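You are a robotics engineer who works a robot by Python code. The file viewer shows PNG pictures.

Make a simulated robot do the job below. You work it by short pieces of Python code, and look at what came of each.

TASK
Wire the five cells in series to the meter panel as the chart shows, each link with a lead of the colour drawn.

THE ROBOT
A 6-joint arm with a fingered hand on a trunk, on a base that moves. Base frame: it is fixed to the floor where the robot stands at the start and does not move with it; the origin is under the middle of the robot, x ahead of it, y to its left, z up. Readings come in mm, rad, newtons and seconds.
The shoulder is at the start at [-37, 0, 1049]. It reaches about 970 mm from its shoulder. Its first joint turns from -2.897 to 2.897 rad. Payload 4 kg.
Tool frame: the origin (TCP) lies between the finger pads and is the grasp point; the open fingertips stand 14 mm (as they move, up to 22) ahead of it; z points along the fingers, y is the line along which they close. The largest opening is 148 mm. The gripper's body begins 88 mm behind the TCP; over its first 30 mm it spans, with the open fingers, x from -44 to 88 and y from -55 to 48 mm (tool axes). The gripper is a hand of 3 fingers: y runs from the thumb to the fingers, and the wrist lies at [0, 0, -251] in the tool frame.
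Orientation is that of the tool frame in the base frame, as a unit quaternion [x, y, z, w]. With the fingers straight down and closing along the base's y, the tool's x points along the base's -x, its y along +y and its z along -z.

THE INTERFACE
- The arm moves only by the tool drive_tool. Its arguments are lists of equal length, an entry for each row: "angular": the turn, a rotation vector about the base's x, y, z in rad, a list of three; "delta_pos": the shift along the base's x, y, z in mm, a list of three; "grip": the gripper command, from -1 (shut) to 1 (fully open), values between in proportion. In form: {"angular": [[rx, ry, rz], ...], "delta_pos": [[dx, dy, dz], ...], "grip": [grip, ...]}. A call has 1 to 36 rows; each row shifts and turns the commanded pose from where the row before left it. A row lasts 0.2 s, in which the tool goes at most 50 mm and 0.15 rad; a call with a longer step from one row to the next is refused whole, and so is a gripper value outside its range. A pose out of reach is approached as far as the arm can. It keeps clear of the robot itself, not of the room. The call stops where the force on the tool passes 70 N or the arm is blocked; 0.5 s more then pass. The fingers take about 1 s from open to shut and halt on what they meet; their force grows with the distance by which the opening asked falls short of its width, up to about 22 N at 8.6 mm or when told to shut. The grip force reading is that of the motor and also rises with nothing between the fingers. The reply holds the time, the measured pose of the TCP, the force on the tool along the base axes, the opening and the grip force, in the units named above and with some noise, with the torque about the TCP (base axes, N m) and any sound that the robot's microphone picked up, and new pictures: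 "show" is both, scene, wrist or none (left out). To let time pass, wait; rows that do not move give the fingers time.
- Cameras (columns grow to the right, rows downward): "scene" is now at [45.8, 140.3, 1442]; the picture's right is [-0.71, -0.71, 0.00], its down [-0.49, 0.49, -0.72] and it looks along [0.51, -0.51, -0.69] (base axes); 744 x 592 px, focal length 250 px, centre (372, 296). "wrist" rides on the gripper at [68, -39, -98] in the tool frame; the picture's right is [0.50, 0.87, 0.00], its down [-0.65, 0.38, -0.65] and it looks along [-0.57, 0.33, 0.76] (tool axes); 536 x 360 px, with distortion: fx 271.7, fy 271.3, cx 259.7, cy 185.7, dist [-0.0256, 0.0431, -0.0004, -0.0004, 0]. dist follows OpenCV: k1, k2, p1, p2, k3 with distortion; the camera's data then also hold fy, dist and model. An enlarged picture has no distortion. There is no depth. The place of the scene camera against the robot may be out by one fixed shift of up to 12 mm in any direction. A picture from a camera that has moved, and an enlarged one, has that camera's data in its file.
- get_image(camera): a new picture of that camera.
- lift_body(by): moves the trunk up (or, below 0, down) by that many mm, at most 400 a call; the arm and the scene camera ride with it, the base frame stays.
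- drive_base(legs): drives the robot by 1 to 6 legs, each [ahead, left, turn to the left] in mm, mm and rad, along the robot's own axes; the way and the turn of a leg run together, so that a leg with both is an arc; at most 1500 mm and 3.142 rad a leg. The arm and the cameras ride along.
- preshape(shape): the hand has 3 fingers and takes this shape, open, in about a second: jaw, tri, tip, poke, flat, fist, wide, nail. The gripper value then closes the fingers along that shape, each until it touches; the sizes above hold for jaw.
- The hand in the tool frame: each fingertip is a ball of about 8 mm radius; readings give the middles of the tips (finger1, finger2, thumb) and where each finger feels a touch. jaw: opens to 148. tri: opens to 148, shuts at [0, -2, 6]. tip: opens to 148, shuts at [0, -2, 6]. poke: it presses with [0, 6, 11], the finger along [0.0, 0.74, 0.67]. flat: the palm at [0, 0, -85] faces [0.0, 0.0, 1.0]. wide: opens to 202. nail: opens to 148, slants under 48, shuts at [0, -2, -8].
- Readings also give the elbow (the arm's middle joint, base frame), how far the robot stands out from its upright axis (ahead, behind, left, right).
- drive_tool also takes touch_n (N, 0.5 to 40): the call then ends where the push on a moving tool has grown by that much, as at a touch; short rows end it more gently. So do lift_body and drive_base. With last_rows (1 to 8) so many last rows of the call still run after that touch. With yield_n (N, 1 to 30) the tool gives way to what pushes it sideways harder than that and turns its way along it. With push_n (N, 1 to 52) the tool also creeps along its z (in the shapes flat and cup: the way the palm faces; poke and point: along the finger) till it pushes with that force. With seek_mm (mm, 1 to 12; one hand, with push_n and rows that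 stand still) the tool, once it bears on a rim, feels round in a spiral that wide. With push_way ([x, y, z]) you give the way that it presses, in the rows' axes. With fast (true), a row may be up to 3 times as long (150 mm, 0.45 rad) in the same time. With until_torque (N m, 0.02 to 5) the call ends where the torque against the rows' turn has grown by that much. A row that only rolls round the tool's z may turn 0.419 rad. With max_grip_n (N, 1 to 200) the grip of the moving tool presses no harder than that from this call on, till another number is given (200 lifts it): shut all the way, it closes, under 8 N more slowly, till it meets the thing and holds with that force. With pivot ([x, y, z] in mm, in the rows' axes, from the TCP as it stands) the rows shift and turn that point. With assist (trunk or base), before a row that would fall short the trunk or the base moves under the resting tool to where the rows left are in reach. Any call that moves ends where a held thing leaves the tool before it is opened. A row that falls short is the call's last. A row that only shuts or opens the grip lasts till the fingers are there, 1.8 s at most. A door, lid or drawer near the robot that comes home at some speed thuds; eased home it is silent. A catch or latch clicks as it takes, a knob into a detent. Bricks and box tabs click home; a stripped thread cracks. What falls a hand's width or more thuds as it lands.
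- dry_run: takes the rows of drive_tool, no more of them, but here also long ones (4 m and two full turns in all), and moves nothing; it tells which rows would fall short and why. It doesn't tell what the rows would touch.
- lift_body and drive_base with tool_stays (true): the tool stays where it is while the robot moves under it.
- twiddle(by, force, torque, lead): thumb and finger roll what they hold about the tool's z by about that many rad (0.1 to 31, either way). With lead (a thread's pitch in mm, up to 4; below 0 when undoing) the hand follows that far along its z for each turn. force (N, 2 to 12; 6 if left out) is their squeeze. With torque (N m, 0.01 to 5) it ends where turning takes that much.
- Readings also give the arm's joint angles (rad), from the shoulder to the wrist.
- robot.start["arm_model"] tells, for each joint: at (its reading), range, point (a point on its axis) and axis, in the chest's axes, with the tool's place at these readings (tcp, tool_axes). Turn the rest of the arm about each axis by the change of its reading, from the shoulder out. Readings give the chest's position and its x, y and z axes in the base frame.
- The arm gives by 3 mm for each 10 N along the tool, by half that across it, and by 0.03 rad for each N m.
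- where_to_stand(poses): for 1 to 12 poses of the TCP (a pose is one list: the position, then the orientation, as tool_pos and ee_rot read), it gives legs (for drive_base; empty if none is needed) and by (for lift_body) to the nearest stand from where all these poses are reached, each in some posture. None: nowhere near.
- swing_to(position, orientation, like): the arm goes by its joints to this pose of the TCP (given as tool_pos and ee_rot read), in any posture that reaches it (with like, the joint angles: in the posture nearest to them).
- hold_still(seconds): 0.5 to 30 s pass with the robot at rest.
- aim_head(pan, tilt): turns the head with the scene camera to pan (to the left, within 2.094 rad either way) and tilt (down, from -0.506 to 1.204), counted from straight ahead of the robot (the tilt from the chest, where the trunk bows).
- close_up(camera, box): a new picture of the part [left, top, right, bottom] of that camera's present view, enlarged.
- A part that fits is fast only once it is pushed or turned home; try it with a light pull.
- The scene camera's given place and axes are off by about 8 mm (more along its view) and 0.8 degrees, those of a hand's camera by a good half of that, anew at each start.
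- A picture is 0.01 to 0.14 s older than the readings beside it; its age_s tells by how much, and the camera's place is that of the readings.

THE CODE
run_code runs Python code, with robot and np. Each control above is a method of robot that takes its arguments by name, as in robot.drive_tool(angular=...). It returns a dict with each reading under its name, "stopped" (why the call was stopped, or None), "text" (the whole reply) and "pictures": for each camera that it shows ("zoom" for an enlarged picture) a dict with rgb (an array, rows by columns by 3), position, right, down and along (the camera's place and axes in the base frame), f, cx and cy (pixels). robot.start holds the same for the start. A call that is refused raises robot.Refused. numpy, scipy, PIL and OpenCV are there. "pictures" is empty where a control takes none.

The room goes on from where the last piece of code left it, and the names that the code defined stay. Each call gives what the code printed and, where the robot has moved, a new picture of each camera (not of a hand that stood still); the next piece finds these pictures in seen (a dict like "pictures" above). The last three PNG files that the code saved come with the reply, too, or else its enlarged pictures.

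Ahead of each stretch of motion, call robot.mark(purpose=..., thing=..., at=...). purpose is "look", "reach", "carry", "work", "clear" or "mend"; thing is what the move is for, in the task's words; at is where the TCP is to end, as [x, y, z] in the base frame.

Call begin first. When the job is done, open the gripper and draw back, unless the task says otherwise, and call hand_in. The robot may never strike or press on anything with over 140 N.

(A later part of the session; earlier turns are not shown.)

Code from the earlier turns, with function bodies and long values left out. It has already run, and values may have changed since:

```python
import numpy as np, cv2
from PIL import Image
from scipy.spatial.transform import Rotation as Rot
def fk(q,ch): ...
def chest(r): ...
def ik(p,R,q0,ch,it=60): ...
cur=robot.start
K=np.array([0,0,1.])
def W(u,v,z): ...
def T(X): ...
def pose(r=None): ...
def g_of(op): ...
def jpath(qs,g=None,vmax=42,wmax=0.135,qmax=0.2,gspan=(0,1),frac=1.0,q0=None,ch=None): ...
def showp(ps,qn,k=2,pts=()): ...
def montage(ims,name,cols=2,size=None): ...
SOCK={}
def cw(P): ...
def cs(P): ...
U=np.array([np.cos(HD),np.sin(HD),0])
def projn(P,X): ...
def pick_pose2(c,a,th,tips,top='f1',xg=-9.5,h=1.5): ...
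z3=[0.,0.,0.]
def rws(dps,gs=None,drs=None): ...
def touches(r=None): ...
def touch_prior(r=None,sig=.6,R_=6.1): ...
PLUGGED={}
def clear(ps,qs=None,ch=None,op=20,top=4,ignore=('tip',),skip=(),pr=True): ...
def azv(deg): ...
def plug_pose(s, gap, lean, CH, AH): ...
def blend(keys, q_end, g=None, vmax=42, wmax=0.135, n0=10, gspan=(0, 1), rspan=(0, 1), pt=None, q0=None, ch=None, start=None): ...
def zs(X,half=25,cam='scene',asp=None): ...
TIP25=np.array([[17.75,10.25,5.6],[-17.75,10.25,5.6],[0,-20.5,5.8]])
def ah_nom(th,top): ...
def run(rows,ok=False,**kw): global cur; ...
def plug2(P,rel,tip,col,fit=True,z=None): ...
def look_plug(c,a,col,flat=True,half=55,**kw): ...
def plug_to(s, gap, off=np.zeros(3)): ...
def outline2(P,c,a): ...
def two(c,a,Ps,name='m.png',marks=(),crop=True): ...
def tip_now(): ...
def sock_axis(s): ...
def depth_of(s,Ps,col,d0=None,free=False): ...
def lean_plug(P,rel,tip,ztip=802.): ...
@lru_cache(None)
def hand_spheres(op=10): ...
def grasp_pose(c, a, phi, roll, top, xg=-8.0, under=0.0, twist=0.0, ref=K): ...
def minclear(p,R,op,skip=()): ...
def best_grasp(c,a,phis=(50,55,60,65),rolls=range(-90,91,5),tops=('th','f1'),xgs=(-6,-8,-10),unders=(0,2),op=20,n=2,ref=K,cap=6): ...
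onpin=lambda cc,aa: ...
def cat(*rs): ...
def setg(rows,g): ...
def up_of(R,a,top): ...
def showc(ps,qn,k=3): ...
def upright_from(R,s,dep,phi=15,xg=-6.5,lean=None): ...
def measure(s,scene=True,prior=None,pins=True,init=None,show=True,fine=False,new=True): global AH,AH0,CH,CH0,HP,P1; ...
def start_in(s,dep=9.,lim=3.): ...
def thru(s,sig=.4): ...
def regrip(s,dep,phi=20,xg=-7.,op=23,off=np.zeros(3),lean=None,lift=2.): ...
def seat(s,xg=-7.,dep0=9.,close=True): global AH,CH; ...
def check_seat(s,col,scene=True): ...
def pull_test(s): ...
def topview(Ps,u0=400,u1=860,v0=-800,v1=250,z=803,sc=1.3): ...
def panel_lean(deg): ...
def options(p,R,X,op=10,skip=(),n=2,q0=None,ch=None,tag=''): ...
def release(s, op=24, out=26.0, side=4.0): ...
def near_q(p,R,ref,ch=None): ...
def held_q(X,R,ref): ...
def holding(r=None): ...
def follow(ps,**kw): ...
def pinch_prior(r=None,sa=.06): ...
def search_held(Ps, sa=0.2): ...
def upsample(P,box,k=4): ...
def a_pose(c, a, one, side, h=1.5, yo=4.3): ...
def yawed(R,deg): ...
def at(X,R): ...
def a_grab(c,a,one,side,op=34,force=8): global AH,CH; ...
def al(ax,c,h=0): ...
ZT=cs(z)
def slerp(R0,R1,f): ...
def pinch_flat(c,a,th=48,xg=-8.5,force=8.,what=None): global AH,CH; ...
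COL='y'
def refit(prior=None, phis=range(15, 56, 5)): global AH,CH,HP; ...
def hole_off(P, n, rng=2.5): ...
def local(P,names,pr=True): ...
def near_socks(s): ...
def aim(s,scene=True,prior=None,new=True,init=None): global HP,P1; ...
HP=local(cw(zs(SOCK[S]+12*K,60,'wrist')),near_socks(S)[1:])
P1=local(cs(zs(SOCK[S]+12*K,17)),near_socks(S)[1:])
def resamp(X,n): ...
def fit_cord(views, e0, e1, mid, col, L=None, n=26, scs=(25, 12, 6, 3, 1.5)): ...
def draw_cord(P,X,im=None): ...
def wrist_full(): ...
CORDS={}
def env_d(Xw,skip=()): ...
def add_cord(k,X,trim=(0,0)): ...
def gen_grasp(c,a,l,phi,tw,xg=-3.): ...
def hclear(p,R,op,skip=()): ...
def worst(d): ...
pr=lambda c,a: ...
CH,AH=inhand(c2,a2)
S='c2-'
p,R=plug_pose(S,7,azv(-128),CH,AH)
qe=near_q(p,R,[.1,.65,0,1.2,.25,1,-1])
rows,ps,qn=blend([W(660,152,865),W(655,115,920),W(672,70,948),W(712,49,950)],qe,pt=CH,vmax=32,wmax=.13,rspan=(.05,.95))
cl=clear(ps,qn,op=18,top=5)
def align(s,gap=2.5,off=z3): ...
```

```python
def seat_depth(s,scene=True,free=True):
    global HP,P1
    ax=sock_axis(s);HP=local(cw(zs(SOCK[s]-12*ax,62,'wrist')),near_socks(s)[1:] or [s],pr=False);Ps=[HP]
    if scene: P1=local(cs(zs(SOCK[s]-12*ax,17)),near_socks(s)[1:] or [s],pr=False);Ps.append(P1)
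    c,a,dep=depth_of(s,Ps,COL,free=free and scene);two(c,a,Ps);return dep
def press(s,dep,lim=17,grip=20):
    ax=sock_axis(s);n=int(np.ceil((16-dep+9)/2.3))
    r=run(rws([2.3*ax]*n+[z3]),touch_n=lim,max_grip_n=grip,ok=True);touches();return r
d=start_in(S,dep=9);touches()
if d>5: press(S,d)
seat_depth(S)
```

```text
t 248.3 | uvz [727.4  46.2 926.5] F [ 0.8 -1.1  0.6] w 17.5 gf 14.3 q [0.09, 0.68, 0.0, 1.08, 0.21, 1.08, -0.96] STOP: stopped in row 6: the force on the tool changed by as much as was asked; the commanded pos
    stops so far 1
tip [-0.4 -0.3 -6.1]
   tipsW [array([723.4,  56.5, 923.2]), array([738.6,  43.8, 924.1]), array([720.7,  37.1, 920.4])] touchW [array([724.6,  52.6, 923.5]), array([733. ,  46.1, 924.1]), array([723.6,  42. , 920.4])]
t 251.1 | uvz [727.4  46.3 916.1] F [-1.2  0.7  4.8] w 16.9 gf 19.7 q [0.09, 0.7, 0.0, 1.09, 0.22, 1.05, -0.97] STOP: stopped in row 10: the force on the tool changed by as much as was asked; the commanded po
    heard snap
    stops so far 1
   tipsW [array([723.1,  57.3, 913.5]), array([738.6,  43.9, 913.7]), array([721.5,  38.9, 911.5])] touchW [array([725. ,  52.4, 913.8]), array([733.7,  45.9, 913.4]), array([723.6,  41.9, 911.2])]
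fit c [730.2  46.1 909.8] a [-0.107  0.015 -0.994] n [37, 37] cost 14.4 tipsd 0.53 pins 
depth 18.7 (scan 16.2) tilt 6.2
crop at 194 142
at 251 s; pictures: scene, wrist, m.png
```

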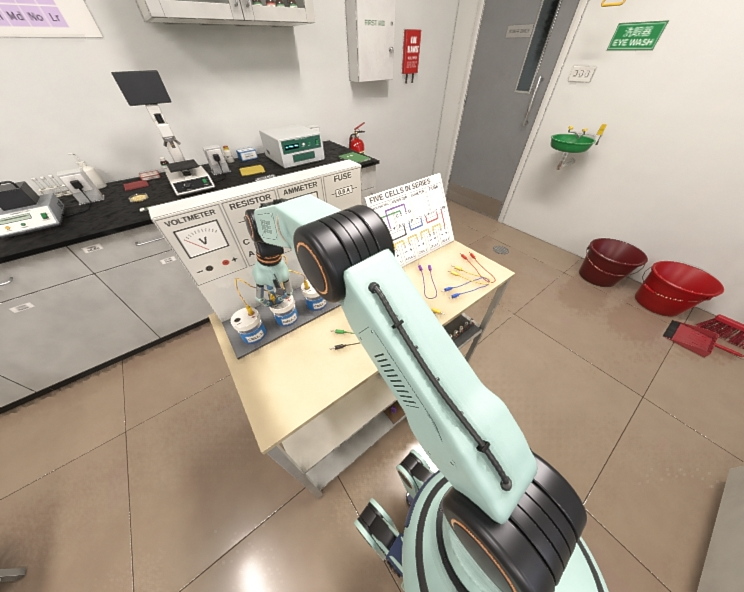

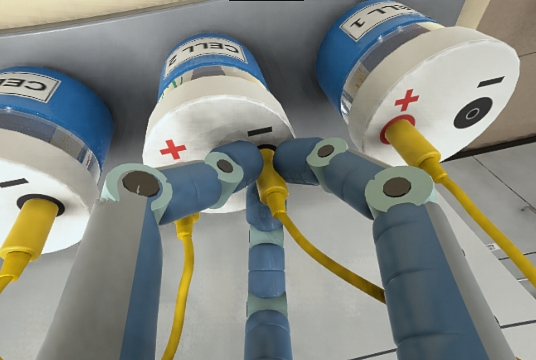

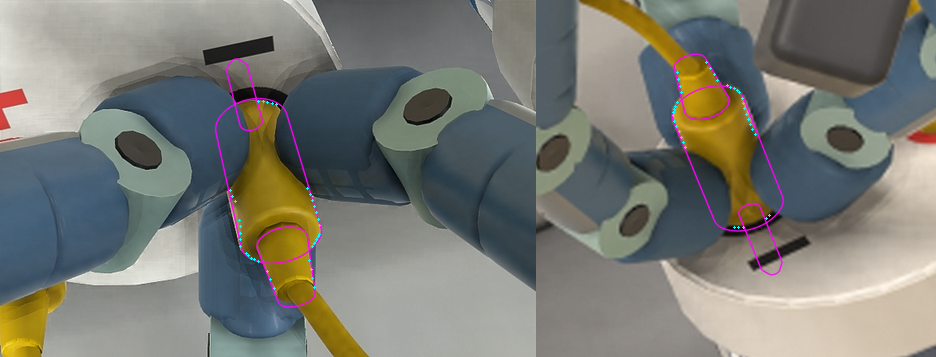

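```python
robot.mark(purpose='work',thing='light pull on the plug in cell 2 minus',at=[float(x) for x in pose()[0]+2*K])
pull_test(S);PLUGGED['c2-']='y'
z=zs(W(750,50,970),48);ZL=cs(z);Image.fromarray(cv2.resize(z['rgb'],None,fx=1.4,fy=1.4,interpolation=cv2.INTER_CUBIC)).save('s3.png')
cK2,aK2=plug2(ZT,*[projn(ZT,W(u,v,803))[0] for u,v in((620,-235),(671,-247.5))],'k')
TOP='th';CHn,AHn=ah_nom(48,'th')
pp,Rp=pick_pose2(cK2,aK2,48,TIP25,TOP,xg=-8.5);options(pp,Rp,cK2,op=25,n=3,tag='pinch')
for ln in(0,-20,-40,20):
    p,R=plug_pose('A',-9,panel_lean(ln),CHn,AHn);options(p,R,SOCK['A']-8*U,op=18,n=3,tag='A %d'%ln)
```

```text
t 252.6 | uvz [727.3  45.2 916.4] F [-1.4  0.6 -3. ] w 16.6 gf 19.8 q [0.09, 0.7, 0.0, 1.09, 0.21, 1.05, -0.97] 
    stops so far 1
moved by pull 0.3 pull 3.0
plug [ 639.1 -237.1  806.5] az -14 len 52
pinch [ 0.52  0.58  0.    2.06 -0.34 -0.53 -2.88] sight (-9, 'arm') [('table', (5, 'fin', 0)), ('tray', (26, 'tip', 0))]
pinch [0.52 0.58 0.   2.06 2.8  0.53 0.26] sight (-9, 'arm') [('table', (5, 'fin', 0)), ('tray', (26, 'tip', 0))]
A 0 [ 0.07  0.47  0.    1.42 -0.14  0.24 -2.95] sight (-16, 'wrist') [('panel', (2, 'tip', 0)), ('cord y2', (54, 'fin', 0))]
A -20 [ 0.18  0.48  0.    1.43 -2.11 -0.34 -0.75] sight (-12, 'fin') [('panel', (2, 'tip', 0)), ('cord y2', (47, 'fin', 0))]
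A -20 [0.18 0.48 0.   1.43 1.03 0.34 2.39] sight (-12, 'fin') [('panel', (2, 'tip', 0)), ('cord y2', (47, 'fin', 0))]
A -40 [ 0.28  0.54  0.    1.44 -1.64 -0.59 -0.98] sight (-8, 'fin') [('panel', (2, 'tip', 0)), ('cord y2', (39, 'fin', 0))]
A -40 [0.28 0.54 0.   1.44 1.5  0.59 2.16] sight (-8, 'fin') [('panel', (2, 'tip', 0)), ('cord y2', (39, 'fin', 0))]
A 20 [-0.04  0.5   0.    1.4  -1.03  0.42 -2.3 ] sight (-26, 'wrist') [('panel', (2, 'tip', 0)), ('cord y2', (57, 'fin', 0))]
A 20 [-0.04  0.5   0.    1.4   2.11 -0.42  0.84] sight (-26, 'wrist') [('panel', (2, 'tip', 0)), ('cord y2', (57, 'fin', 0))]
at 253 s; pictures: scene, wrist, s3.png
```

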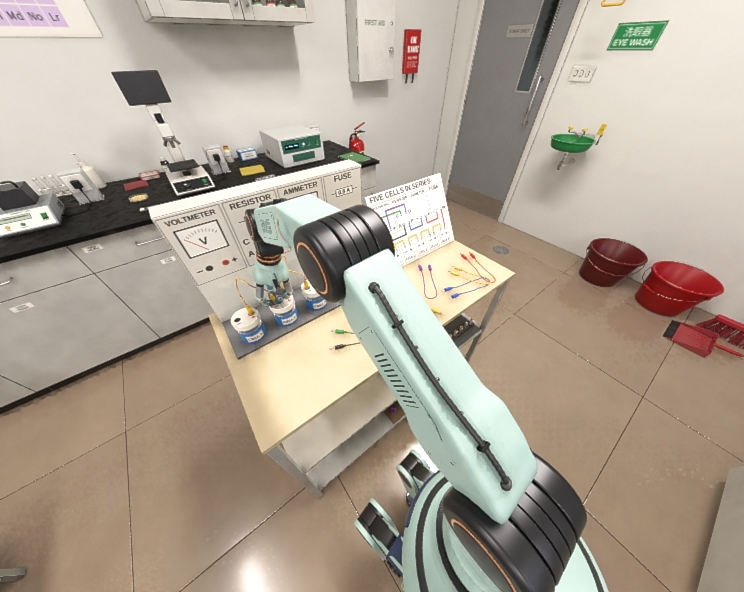

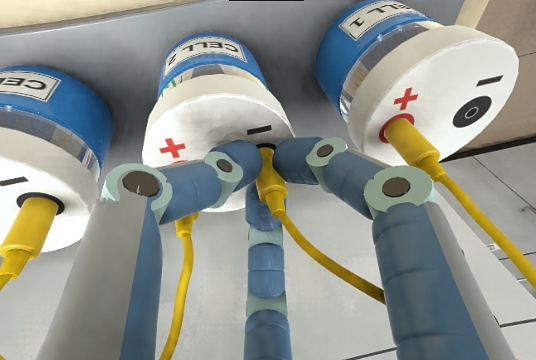

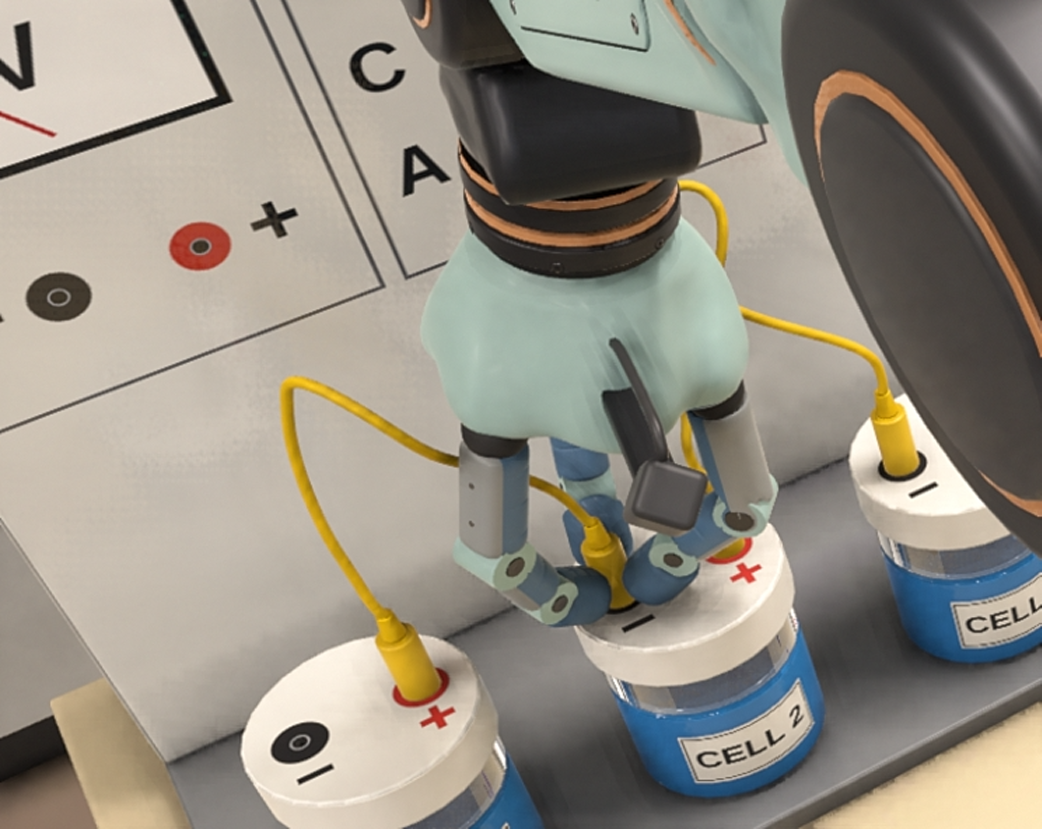

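```python
PW=wrist_full();st=lambda s:(SOCK[s]-13*sock_axis(s),sock_axis(s))
C1=fit_cord([ZL,PW],st('c1+'),st('c2-'),[W(740,122,985),W(765,118,1020),W(775,95,995),W(750,65,965)],'y',L=253)
C2=fit_cord([ZL,PW],st('c2+'),st('c3-'),[W(742,0,975),W(775,-25,1000),W(790,-15,1020),W(775,0,1005),W(755,-30,980)],'y',L=253)
for C in(C1,C2): print(np.array([T(x) for x in C[::2]]).round().astype(int).tolist())
montage([draw_cord(ZL,np.vstack([C1,C2])),draw_cord(PW,np.vstack([C1,C2]))],'m.png',2)
```

```text
cord length 252
cord length 254
[[728, 116, 936], [730, 119, 955], [733, 120, 975], [746, 118, 990], [765, 114, 996], [784, 109, 992], [798, 102, 979], [800, 93, 962], [786, 84, 952], [768, 79, 957], [750, 74, 963], [735, 61, 960], [729, 49, 945]]
[[729, 6, 936], [738, 3, 953], [752, -7, 965], [762, -21, 976], [767, -32, 991], [762, -35, 1011], [748, -31, 1024], [729, -25, 1024], [716, -21, 1010], [712, -30, 993], [715, -45, 979], [720, -57, 964], [727, -63, 946]]
at 253 s; pictures: m.png
```

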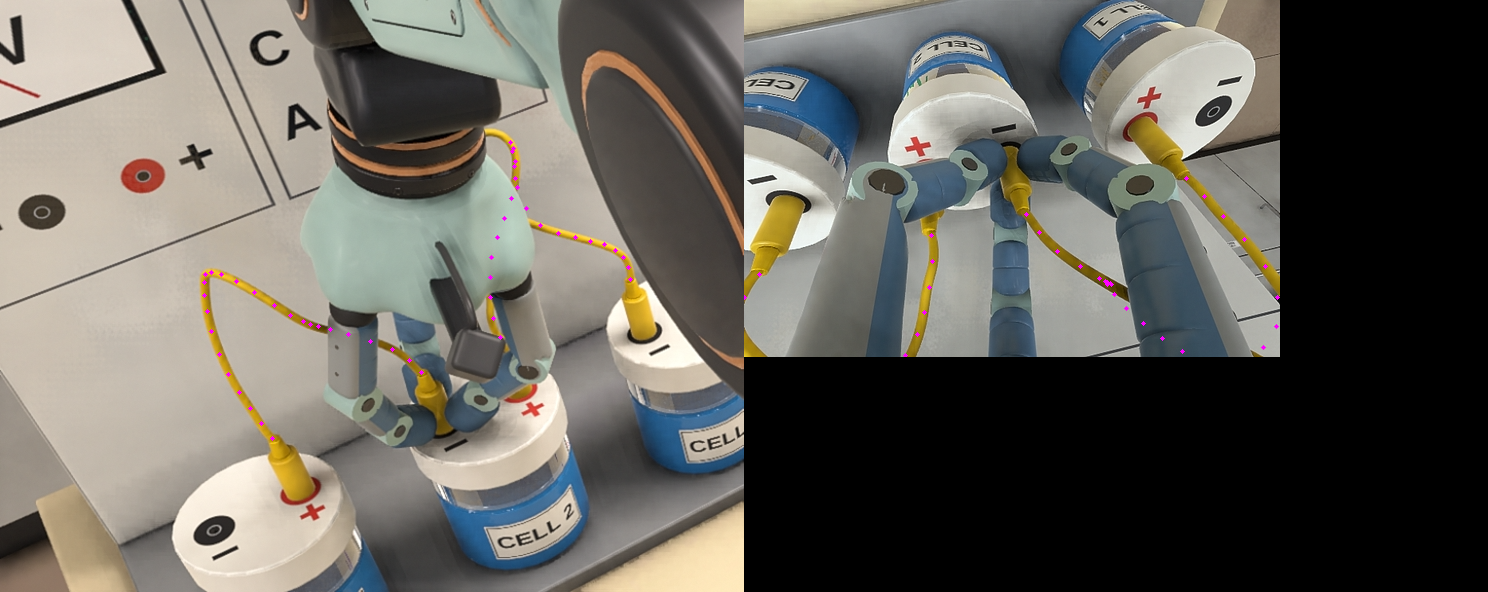

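```python
add_cord('y1',C1);add_cord('y2',C2[:7]);p0,R0=pose()
best=[]
for az in range(-180,-100,10):
    for up in(15,25,35,45):
        d=28*azv(az)+up*K;w=min(worst(hclear(p0+d*f,R0,32)) for f in(.3,.5,.7,.85,1,1.3,1.6));best.append((w,az,up))
print(sorted(best,key=lambda x:-x[0][0])[:6]);print({k:round(v) for k,v in hclear(p0,R0,32).items() if v<12})
```

```text
[((6.6, 'plug c2-'), -130, 45), ((6.6, 'cord y2'), -120, 45), ((5.1, 'cord y2'), -130, 35), ((4.7, 'plug c2-'), -140, 45), ((4.5, 'plug c2-'), -110, 45), ((3.8, 'plug c2-'), -140, 25)]
{'cell2': -3, 'plug c2+': 9, 'plug c2-': 10}
at 253 s; pictures: none, as the robot has not moved
```

```python
p1=p0+45*K+28*azv(-130);q1=ik(p1,R0,cur['joint angles'],chest(cur))[0]
qe=near_q(pp+30*K,Rp,[.5,.55,0,2,-.3,-.5,-2.9]);print(qe)
rows,ps,qn=blend([W(660,-5,975),W(610,-110,935),W(625,-222,868)],qe,g=g_of(25),q0=q1,wmax=.14,rspan=(.1,.95));showp(ps,qn);cl=clear(ps,qn,op=32,top=5)
d=p1-p0;rows['grip']=[g_of(32)]*3+[g_of(25)]*(len(rows['grip'])-3);al_=cat(rws([d*.08,d*.2,d*.36,d*.36],[g_of(32)]*4),rows)
print(robot.dry_run(**al_)['text'][:200])
if min(x[1][0] for x in cl)>3:
    robot.mark(purpose='clear',thing='plug in cell 2 minus',at=[float(x) for x in p1])
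    run(rws([z3],[g_of(32)]),ok=True)
    robot.mark(purpose='reach',thing='black plug for resistor A',at=[float(x) for x in pp])
    run(al_);cK2,aK2,Pw=look_plug(cK2,aK2,'k',half=70)
    z=zs(W(750,30,970),52);ZL=cs(z);Image.fromarray(cv2.resize(z['rgb'],None,fx=1.4,fy=1.4,interpolation=cv2.INTER_CUBIC)).save('s3.png')
    z=zs(W(545,-160,805),52);ZT=cs(z);Image.fromarray(topview([ZT],400,700,-350,50,803,2.6)).save('s2.png')
```

```text
[ 0.5  0.5  0.   2.1 -0.4 -0.5 -2.8]
0 [709.  24. 961.] z [ 0.12  0.17 -0.98] q [ 0.13  0.59  0.    1.15  0.22  1.1  -1.  ]
2 [667.   7. 974.] z [ 0.09  0.16 -0.98] q [ 0.15  0.48  0.    1.32  0.21  1.09 -1.02]
4 [653. -12. 974.] z [ 0.19  0.08 -0.98] q [ 0.15  0.37  0.    1.5   0.14  0.9  -1.23]
6 [634. -40. 967.] z [ 0.28  0.   -0.96] q [ 0.17  0.29  0.    1.69  0.07  0.71 -1.45]
8 [618. -72. 953.] z [ 0.35 -0.06 -0.93] q [ 0.21  0.24  0.    1.84 -0.    0.52 -1.67]
10 [ 610. -103.  938.] z [ 0.43 -0.12 -0.89] q [ 0.25  0.22  0.    1.96 -0.08  0.33 -1.89]
12 [ 611. -134.  924.] z [ 0.51 -0.16 -0.84] q [ 0.31  0.24  0.    2.03 -0.15  0.14 -2.11]
14 [ 614. -166.  907.] z [ 0.58 -0.18 -0.79] q [ 0.37  0.28  0.    2.09 -0.23 -0.05 -2.34]
16 [ 620. -197.  890.] z [ 0.66 -0.19 -0.73] q [ 0.44  0.35  0.    2.11 -0.3  -0.25 -2.57]
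18 [ 629. -227.  860.] z [ 0.72 -0.18 -0.67] q [ 0.51  0.47  0.    2.09 -0.38 -0.44 -2.79]
19 [ 633. -236.  849.] z [ 0.73 -0.18 -0.66] q [ 0.53  0.51  0.    2.07 -0.39 -0.48 -2.83]
clear [('cord y2', (9, 'tip', 0)), ('plug c2+', (18, 'tip', 0)), ('cord y1', (21, 'tip', 0)), ('plug c2-', (24, 'tip', 0)), ('table', (34, 'fin', 19))]
every row is in reach
fingertips at the last pose, as now bent (base frame): [[595.0, -325.0, 843.0], [602.0, -306.0, 844.0], [609.0, -320.0, 856.0]]
t 253.7 | uvz [729.4  45.  919.2] F [-0.5  0.8  1. ] w 33.7 gf 0.1 q [0.09, 0.7, 0.0, 1.09, 0.21, 1.06, -0.97] 
    stops so far 1
t 258.8 | uvz [ 634.8 -236.3  849.5] F [-0.6  0.2 -0.1] w 24.9 gf 0.1 q [0.53, 0.51, 0.0, 2.07, -0.39, -0.48, -2.83] 
    stops so far 1
fit c [ 638.6 -237.8  806.5] a [ 0.972 -0.234  0.002] n [25] cost 0.7 tipsd 0.69 pins
at 259 s; pictures: scene, wrist, m.png, s3.png, s2.png
```

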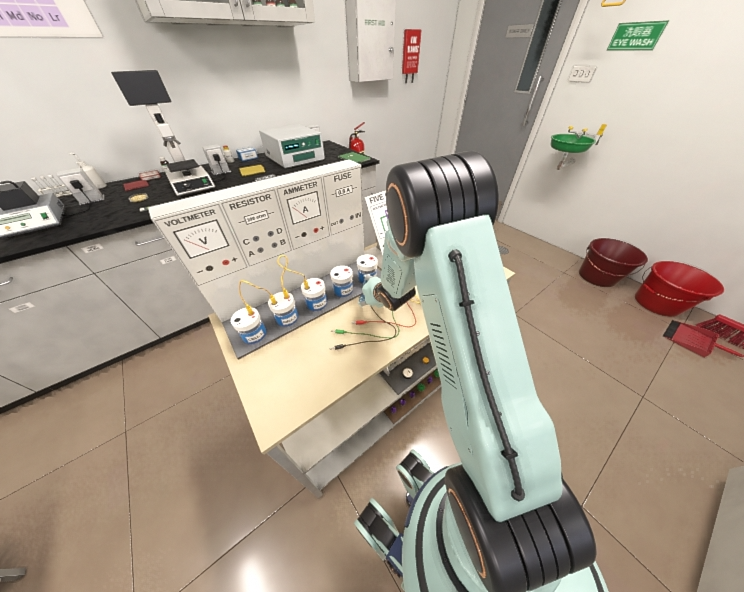

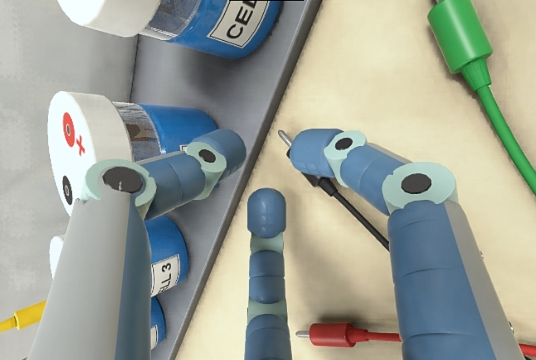

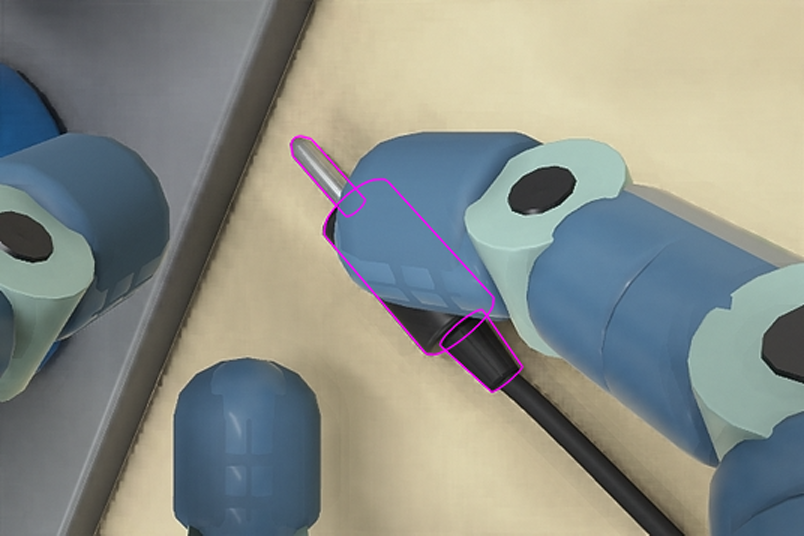

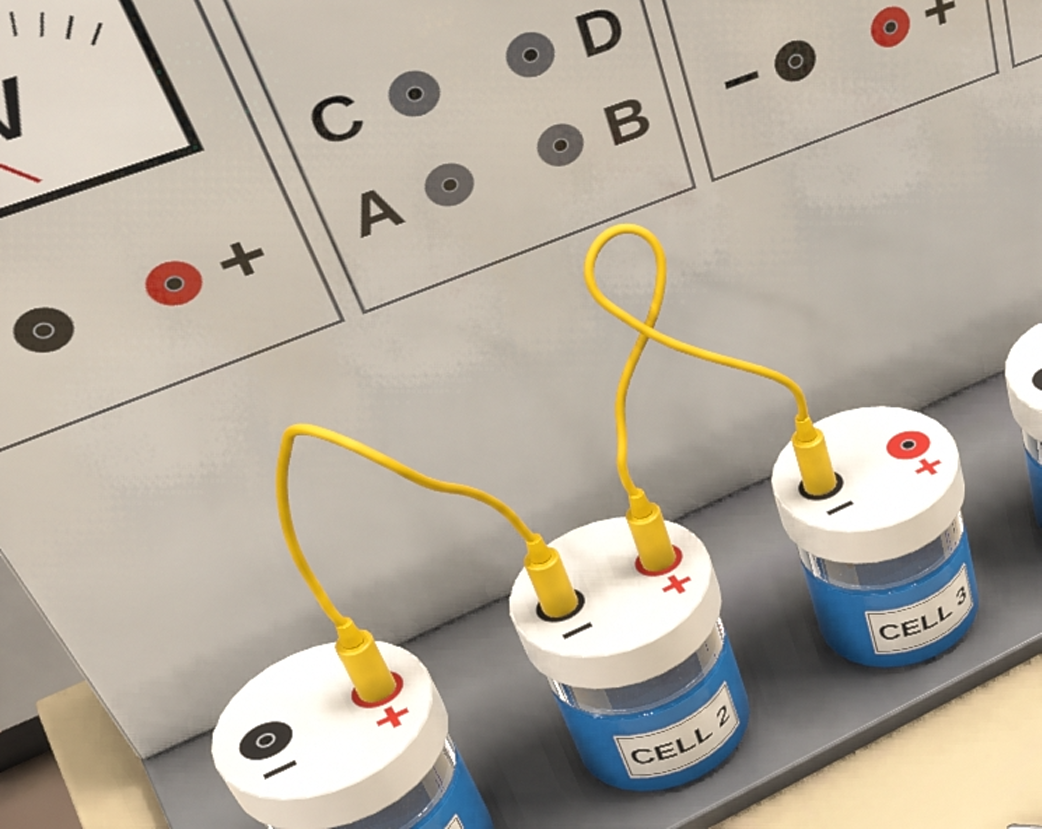

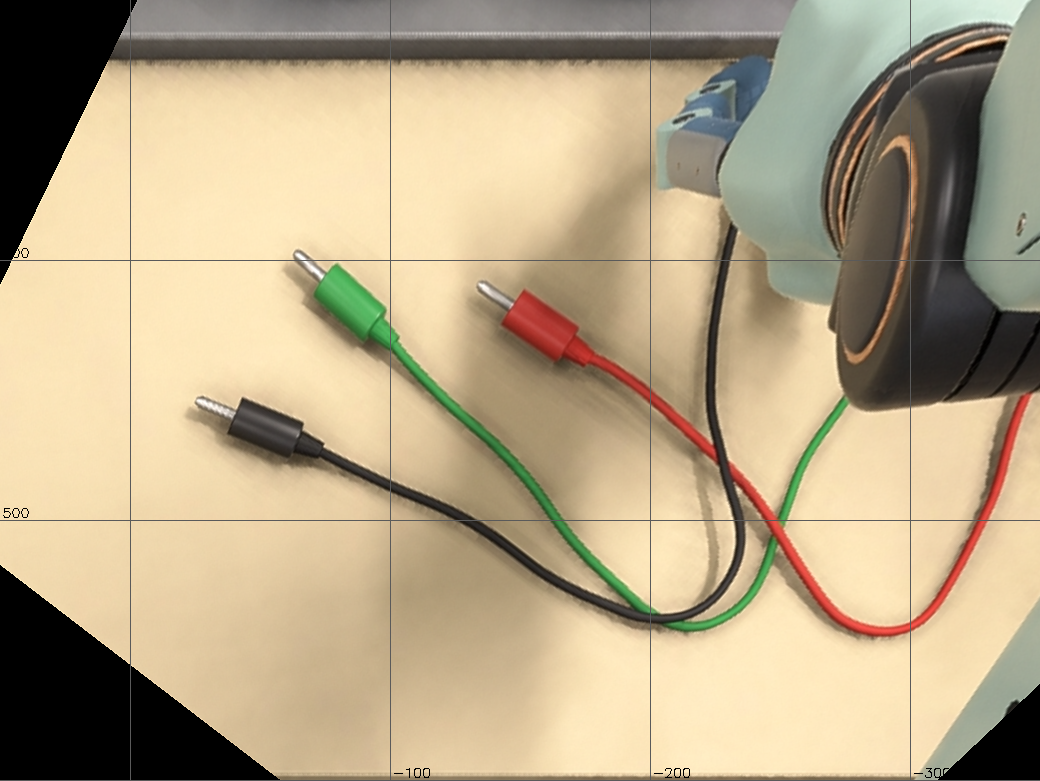

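```python
for s_ in('c1+','c2-','c2+','c3-'):
    P=local(cs(zs(SOCK[s_]+10*K,17)),['c1-','c3+','c4-'],pr=False);print(s_,end=' ');depth_of(s_,[P],'y')
COL='k';S='A';pinch_flat(cK2,aK2,th=48,xg=-8.5,force=8);print(cur['fingertips'],cur['touch'])
c,a=measure(None,scene=False,prior=pinch_prior())
```

```text
c1+ fit c [728.3 116.3 912.7] a [ 0.007  0.005 -1.   ] n [72] cost 10.0 tipsd 0.41 pins 
depth 16.2 (scan 15.5) tilt 0.5
c2- fit c [728.9  46.5 911.9] a [-0.013  0.004 -1.   ] n [72] cost 9.4 tipsd 0.41 pins 
depth 16.8 (scan 16.0) tilt 0.8
c2+ fit c [728.5   6.4 912.7] a [ 0.01   0.001 -1.   ] n [72] cost 9.7 tipsd 0.41 pins 
depth 16.1 (scan 15.5) tilt 0.5
c3- fit c [728.9 -63.3 912.6] a [-0.017 -0.002 -1.   ] n [69] cost 10.5 tipsd 0.40 pins 
depth 16.3 (scan 15.5) tilt 1.0
t 261.0 | uvz [ 633.9 -236.4  818.3] F [-0.7  0.2  9.3] w 24.9 gf 0.0 q [0.52, 0.59, 0.0, 2.06, -0.34, -0.54, -2.88] 
    stops so far 1
   tipsW [array([ 628.5, -253.1,  808.7]), array([ 636.5, -218.7,  809.7]), array([ 652.1, -240.4,  829.5])] touchW [array([ 627.4, -254.7,  801.1]), array([ 637. , -215.4,  801.1]), None]
t 262.3 | uvz [ 632.3 -235.2  814.8] F [-0.4  0.1  2. ] w 18.6 gf 8.0 q [0.52, 0.6, 0.0, 2.06, -0.34, -0.54, -2.88] 
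    stops so far 1
   tipsW [array([ 628.5, -247.1,  809.7]), array([ 635.3, -223.9,  810.3]), array([ 641.2, -237.6,  820. ])] touchW [array([ 630.8, -242.2,  807.5]), array([ 633.9, -229.5,  806.9]), array([ 641.6, -236.9,  813.3])]
[[12.5, 4.3, 2.7], [-11.7, 3.2, 3.2], [0.2, -10.0, 3.3]] [[7.2, 5.3, 5.0], [-5.9, 5.8, 5.4], [-0.5, -5.2, 8.0]]
fit c [ 640.8 -238.   806.3] a [ 0.964 -0.259  0.051] n [30] cost 4.0 tipsd 1.97 pins [(-0.0, 2.9)]
in hand c [ 0.75  0.35 12.28] a [ 0.02 -0.71  0.71] phi 44.9 az -88
    touch x -8.5 r 6.8 ang -75
    touch x -8.9 r 6.5 ang 83
    touch x 0.9 r 7.1 ang 12
at 262 s; pictures: scene, wrist, m.png
```

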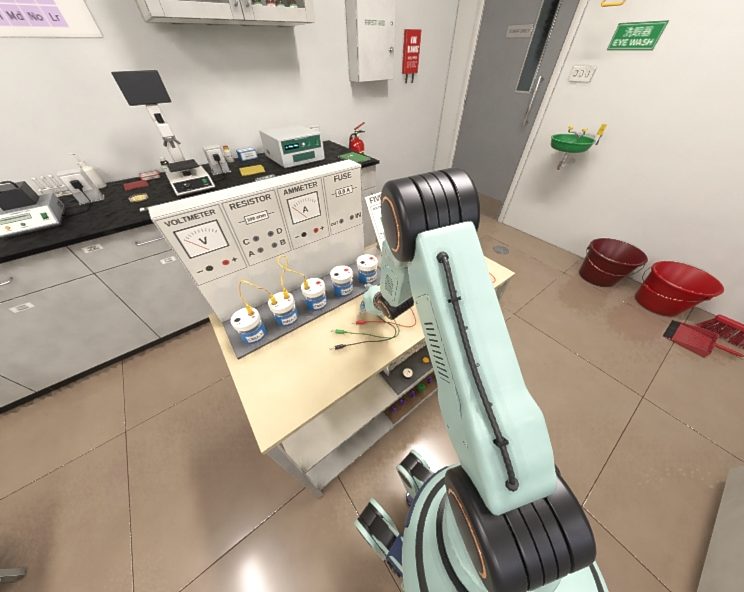

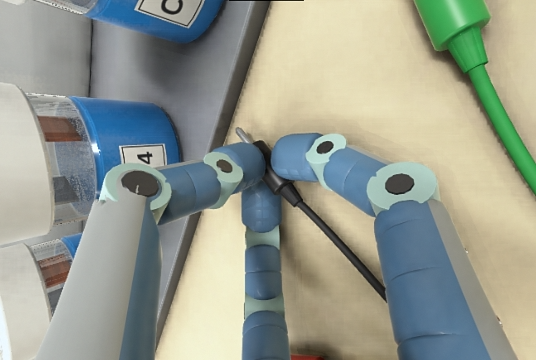

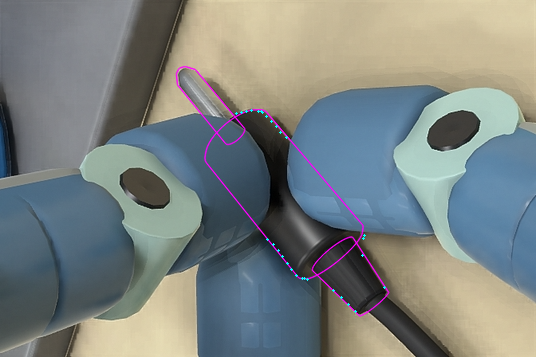

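```python
robot.mark(purpose='carry',thing='black plug to resistor A',at=[float(x) for x in SOCK['A']-45*U])
run(rws([2*K,4*K,6*K-1*U,8*K-2*U,9*K-3*U]),ok=True);touches();print(cur['fingertips'],cur['touch'])
c,a=measure(None,scene=False,prior=pinch_prior())
```

```text
t 263.8 | uvz [ 627.6 -237.2  843.1] F [0. 0. 0.] w 18.4 gf 7.7 q [0.54, 0.52, 0.0, 2.08, -0.39, -0.5, -2.83] 
    stops so far 1
   tipsW [array([ 625.8, -249.3,  837.6]), array([ 630.6, -225.9,  838.6]), array([ 635.1, -240.1,  850. ])] touchW [array([ 627.3, -242.8,  835.8]), array([ 628.7, -231.7,  835.3]), None]
[[12.2, 3.3, 4.5], [-11.7, 3.2, 3.2], [1.0, -10.5, 1.3]] [[5.5, 4.7, 5.7], [-5.6, 6.0, 5.1], None]
fit c [ 635.9 -239.3  833.6] a [ 0.973 -0.23   0.004] n [34] cost 5.6 tipsd 1.90 pins [(-0.0, 2.8)]
in hand c [ 0.09  1.29 12.79] a [-0.01 -0.67  0.74] phi 42.2 az -91
    touch x -7.6 r 5.8 ang -68
    touch x -8.8 r 6.0 ang 73
at 264 s; pictures: scene, wrist, m.png
```

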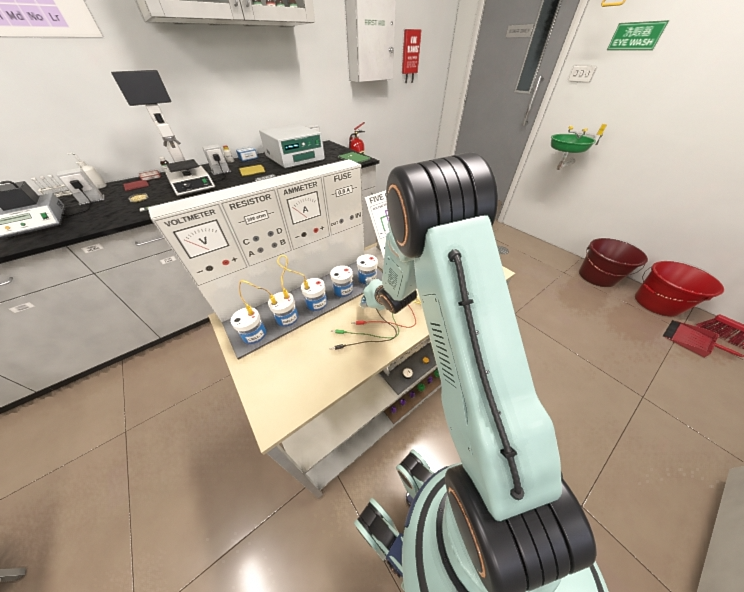

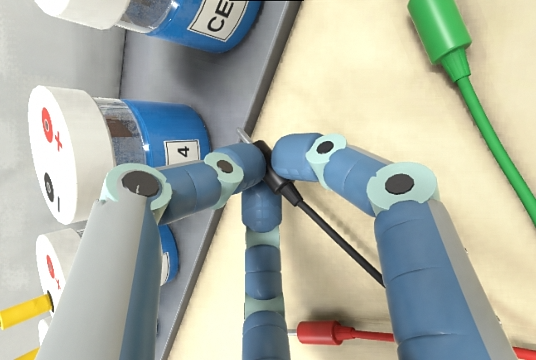

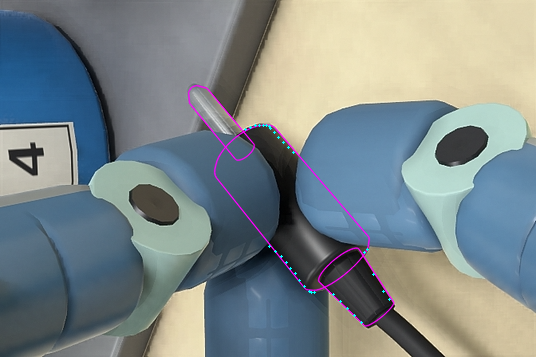

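```python
add_cord('y2',C2);S='A'
for ln in(40,55,70):
    p,R=plug_pose(S,-9,panel_lean(ln),CH,AH);options(p,R,SOCK['A']-8*U,op=14,n=2,tag='A %d'%ln);print({k:round(v) for k,v in hclear(p,R,14).items() if v<25})
p,R=plug_pose(S,10,panel_lean(52),CH,AH);qe=near_q(p,R,[-.15,.55,0,1.4,-1.3,.7,-2.1])
rows,ps,qn=blend([W(615,-215,885),W(610,-110,965),W(660,0,1015),W(750,18,1022)],qe,pt=CH,vmax=36,wmax=.13,rspan=(.1,.85));showc(ps,qn,2);cl=clear(ps,qn,op=14,top=5);print(robot.dry_run(**rows)['text'][:100])
```

```text
A 40 [-0.13  0.56  0.    1.38 -1.39  0.68 -2.18] sight (-56, 'arm') [('panel', (5, 'tip', 0)), ('cord y2', (30, 'fin', 0))]
A 40 [-0.13  0.56  0.    1.38  1.75 -0.68  0.96] sight (-56, 'arm') [('panel', (5, 'tip', 0)), ('cord y2', (30, 'fin', 0))]
{'panel': 5}
A 55 [-0.18  0.63  0.    1.36 -1.58  0.86 -2.19] sight (-56, 'arm') [('panel', (5, 'tip', 0)), ('cord y1', (27, 'fin', 0))]
A 55 [-0.18  0.63  0.    1.36  1.56 -0.86  0.95] sight (-56, 'arm') [('panel', (5, 'tip', 0)), ('cord y1', (27, 'fin', 0))]
{'panel': 5}
A 70 [-0.21  0.71  0.    1.34 -1.74  1.04 -2.24] sight (-31, 'arm') [('panel', (5, 'tip', 0)), ('cord y1', (7, 'palm', 0))]
A 70 [-0.21  0.71  0.    1.34  1.41 -1.04  0.9 ] sight (-31, 'arm') [('panel', (5, 'tip', 0)), ('cord y1', (7, 'palm', 0))]
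{'panel': 5, 'cord y1': 7}
0 [ 636. -239.  834.] [ 0.97 -0.23  0.  ] [ 0.54  0.52  0.    2.08 -0.39 -0.5  -2.83]
2 [ 615. -223.  862.] [ 0.97 -0.22  0.01] [ 0.53  0.42  0.    2.18 -0.39 -0.5  -2.83]
4 [ 612. -188.  914.] [ 0.99 -0.13 -0.05] [ 0.47  0.25  0.    2.18 -0.58 -0.29 -2.72]
6 [ 610. -132.  953.] [ 0.99 -0.01 -0.14] [ 0.33  0.13  0.    2.16 -0.8  -0.04 -2.59]
8 [617. -72. 985.] [ 0.98  0.08 -0.2 ] [ 0.13  0.07  0.    2.1  -1.02  0.21 -2.46]
10 [ 644.  -15. 1010.] [ 0.97  0.13 -0.21] [-0.07  0.11  0.    2.   -1.23  0.45 -2.33]
12 [ 696.   13. 1020.] [ 0.98  0.09 -0.15] [-0.2   0.27  0.    1.84 -1.47  0.71 -2.19]
14 [ 765.   20. 1020.] [ 1.    0.03 -0.05] [-0.21  0.47  0.    1.6  -1.58  0.84 -2.13]
16 [ 805.   11. 1014.] [ 1. -0. -0.] [-0.18  0.57  0.    1.45 -1.58  0.84 -2.13]
pin clearance [(33, 'cord y2'), (37, 'tray'), (39, 'table')]
clear [('cord y2', (20, 'tip', 13)), ('cord y1', (20, 'fin', 15)), ('panel', (24, 'tip', 16)), ('table', (30, 'fin', 0)), ('tray', (45, 'tip', 0))]
would fall short: row 7 (row 7: joint 6 at its end (1 is at the shoulder); short by 23.0 mm and 0.07
at 264 s; pictures: scene, wrist
```

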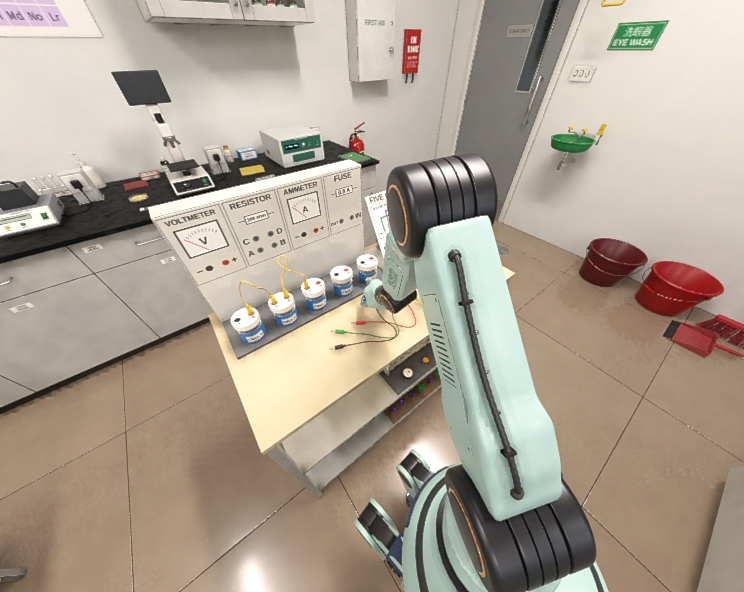

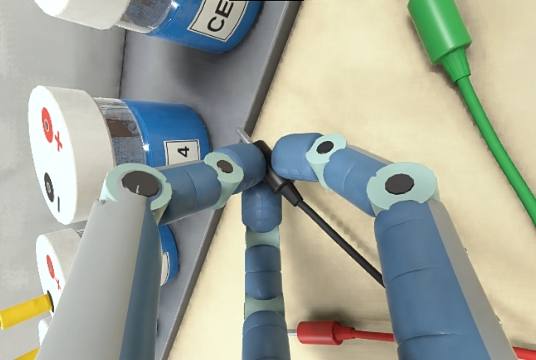

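```python
def blend(keys,q_end,g=None,vmax=42,wmax=0.135,n0=14,gspan=(0,1),rspan=(0,1),pt=None,q0=None,ch=None,wk=None):
    # a point riding with the tool (pt) follows a smooth curve through keys; the wrist joints turn evenly (or through wk) to q_end
    from scipy.interpolate import PchipInterpolator
    ch=ch or chest(cur);q0_=np.array(cur['joint angles'] if q0 is None else q0,float);pt=np.zeros(3) if pt is None else pt
    p0,R0=fk(q0_,ch)[:2];p1,R1=fk(q_end,ch)[:2]
    Pk=np.array([T(x) for x in [p0+R0@pt]+list(keys)+[p1+R1@pt]]);c=np.r_[0,np.cumsum(np.linalg.norm(np.diff(Pk,axis=0),axis=1))];c/=c[-1]
    f=PchipInterpolator(c,Pk);qs=[];q=q0_.copy()
    Wk=np.array([q0_[4:]]+list(wk or [])+[q_end[4:]]);cw_=np.r_[0,np.cumsum(np.linalg.norm(np.diff(Wk,axis=0),axis=1)+1e-6)];fw=PchipInterpolator(cw_/cw_[-1],Wk) if wk else (lambda w:Wk[0]+(Wk[1]-Wk[0])*w)
    for s in np.linspace(0,1,n0+1)[1:-1]:
        w=np.clip((s-rspan[0])/(rspan[1]-rspan[0]),0,1);q[4:]=fw(w);X=W(*f(s))
        for _ in range(30):
            pp_,RR,pts,axs=fk(q,ch);x=pp_+RR@pt;e=X-x
            if np.linalg.norm(e)<.05: break
            J=np.array([np.cross(axs[i],x-pts[i]) for i in(0,1,3)]).T;dq=np.linalg.lstsq(J,e,rcond=1e-4)[0];q[[0,1,3]]+=dq*min(1,.2/np.abs(dq).max())
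        qs.append(q.copy())
    return jpath(qs+[q_end],g,vmax,wmax,gspan=gspan,q0=q0,ch=ch)
def dry(rows):
    t=robot.dry_run(**{k:v[:36] for k,v in rows.items()})['text'];print('dry:',t.split('\n')[0][:140]);return t.startswith('every row')
keys=[W(615,-215,885),W(610,-110,965),W(660,0,1015),W(750,18,1022)]
for wk in([(-.9,-.28,-2.4),(-1.,.25,-2.3)],[(-1.1,-.3,-2.2),(-1.2,.3,-2.15)]):
    rows,ps,qn=blend(keys,qe,pt=CH,vmax=36,wmax=.13,rspan=(.03,.85),wk=wk);showc(ps,qn,2);cl=clear(ps,qn,op=14,top=5)
    if dry(rows): break
```

```text
0 [ 636. -239.  834.] [ 0.97 -0.23  0.  ] [ 0.54  0.52  0.    2.08 -0.39 -0.5  -2.83]
2 [ 621. -225.  868.] [ 0.98 -0.2   0.01] [ 0.55  0.42  0.    2.15 -0.52 -0.49 -2.72]
4 [ 612. -182.  919.] [ 0.99 -0.1  -0.03] [ 0.51  0.25  0.    2.19 -0.82 -0.36 -2.47]
6 [ 610. -126.  956.] [ 1.   -0.03 -0.08] [ 0.36  0.12  0.    2.19 -0.94 -0.15 -2.36]
8 [617. -69. 986.] [ 0.99 -0.03 -0.16] [ 0.13  0.07  0.    2.1  -0.99  0.21 -2.31]
10 [ 645.  -14. 1010.] [ 0.98  0.01 -0.18] [-0.07  0.12  0.    1.97 -1.12  0.47 -2.25]
12 [ 682.    9. 1019.] [ 0.99  0.02 -0.15] [-0.18  0.24  0.    1.85 -1.34  0.68 -2.18]
14 [ 732.   16. 1024.] [ 1.    0.04 -0.08] [-0.22  0.38  0.    1.72 -1.57  0.83 -2.13]
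16 [ 794.   14. 1017.] [ 1.    0.01 -0.01] [-0.19  0.54  0.    1.5  -1.58  0.84 -2.13]
17 [ 805.   11. 1014.] [ 1. -0. -0.] [-0.18  0.57  0.    1.45 -1.58  0.84 -2.13]
pin clearance [(29, 'cord y2'), (39, 'tray'), (43, 'table')]
clear [('cord y1', (22, 'fin', 17)), ('cord y2', (23, 'tip', 14)), ('panel', (24, 'tip', 17)), ('table', (30, 'fin', 0)), ('tray', (45, 'tip', 0))]
dry: every row is in reach
at 264 s; pictures: scene, wrist
```

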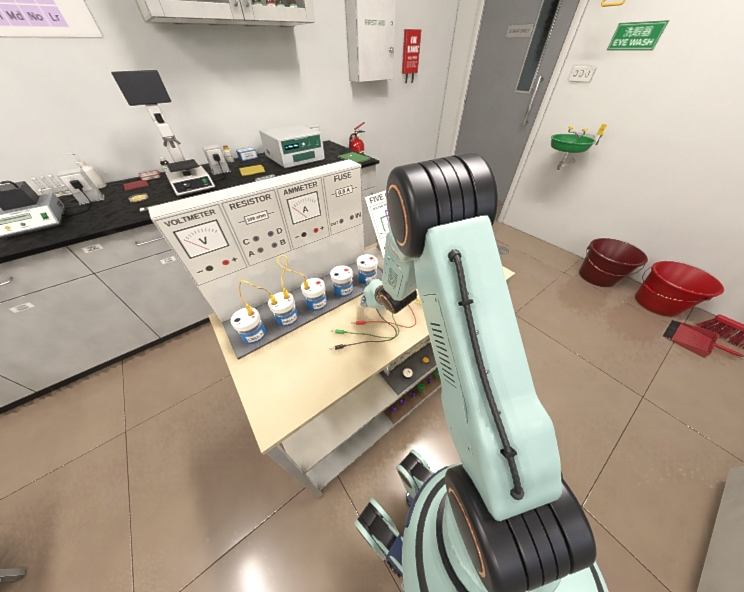

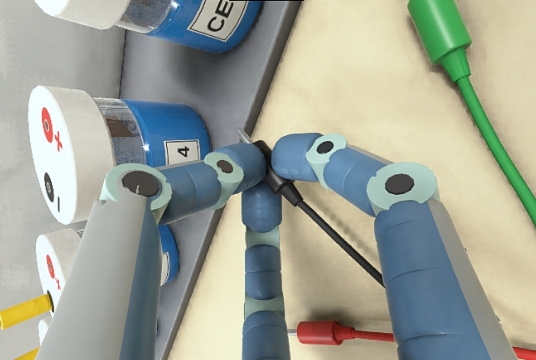

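```python
follow(ps);touches();print(cur['fingertips'],cur['touch'])
c,a=aim(S,scene=False,prior=pinch_prior(sa=.15))
```

```text
t 267.7 | uvz [ 794.1   20.4 1020.6] F [-0.   0.1 -0.2] w 15.0 gf 7.7 q [-0.19, 0.57, 0.0, 1.46, -1.58, 0.84, -2.12] 
    stops so far 1
   tipsW [array([ 794.5,    8.9, 1026.2]), array([ 795.6,   23.7, 1007.9]), array([ 801.5,   24.7, 1023.5])] touchW [array([ 795. ,   11.1, 1020.8]), array([ 794.8,   18.2, 1011.2]), array([ 802.1,   18.7, 1018.3])]
[[11.5, 3.8, 4.1], [-12.1, 3.0, 4.5], [-0.4, -8.8, 2.0]] [[5.9, 4.7, 5.4], [-6.0, 5.2, 5.5], [-0.8, -3.3, 7.8]]
   holes [('A', [-0.1, 0.1], np.float64(1.05))]
fit c [ 803.    13.7 1014.8] a [ 1.     0.004 -0.013] n [29] cost 2.3 tipsd 1.30 pins [(-0.0, 2.6)]
in hand c [-0.5   0.6  12.51] a [-0.02 -0.67  0.75] phi 41.8 az -92
    touch x -8.2 r 6.5 ang -76
    touch x -8.2 r 5.8 ang 76
    touch x -0.9 r 6.1 ang 2
tip - socket [-11.9   2.8   0.1] tilt 0.7
at 268 s; pictures: scene, wrist, m.png
```

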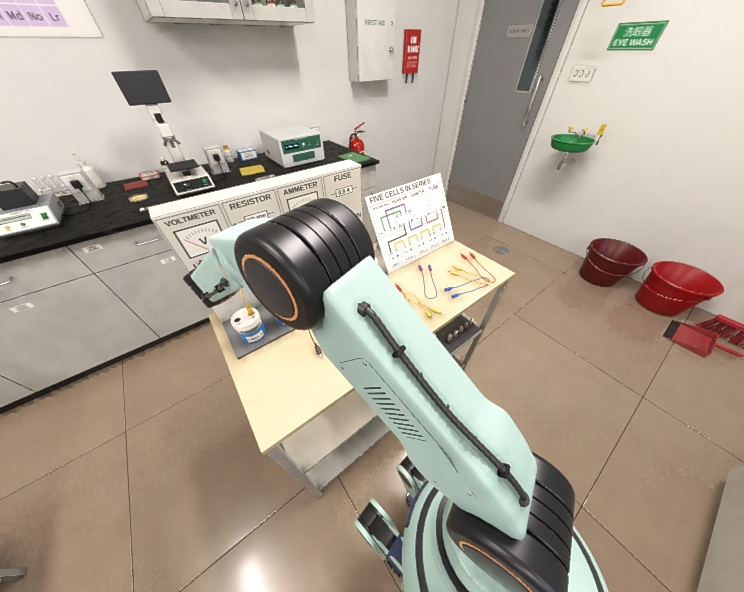

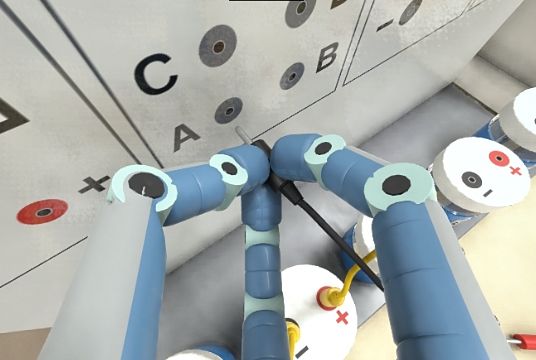

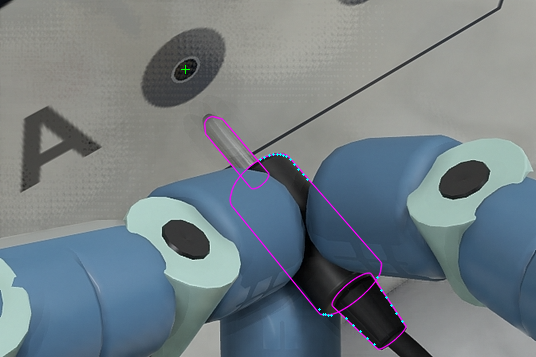

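```python
align(S,3.);touches();print(cur['fingertips'],cur['touch']);c,a=aim(S,scene=False,prior=pinch_prior(sa=.15))
```

```text
t 268.8 | uvz [ 805.7   19.6 1019.5] F [0.2 0.2 0.6] w 15.0 gf 8.1 q [-0.18, 0.6, 0.0, 1.42, -1.58, 0.84, -2.13] 
    stops so far 1
   tipsW [array([ 806. ,    8.1, 1025.1]), array([ 807.3,   23. , 1006.8]), array([ 812.2,   22.4, 1022.3])] touchW [array([ 806.6,   10.8, 1019.2]), array([ 806.4,   17.4, 1010.5]), array([ 813.1,   17.6, 1017.6])]
[[11.5, 3.8, 4.1], [-12.1, 3.0, 4.5], [0.3, -7.3, 2.2]] [[5.2, 4.6, 5.4], [-5.7, 5.0, 5.3], [-0.4, -2.9, 7.3]]
   holes [('A', [1.5, -0.46], np.float64(1.16))]
fit c [ 812.2   10.2 1013.5] a [ 0.993 -0.024  0.119] n [19] cost 5.2 tipsd 4.59 pins [(-0.0, 1.3)]
in hand c [ 1.03  3.93 12.23] a [ 0.09 -0.71  0.7 ] phi 45.4 az -83
    touch x -4.9 r 6.4 ang -41
    touch x -6.2 r 7.5 ang 61
    touch x 1.2 r 8.5 ang 16
tip - socket [-3.  -1.6  2.6] tilt 7.0
at 269 s; pictures: scene, wrist, m.png
```

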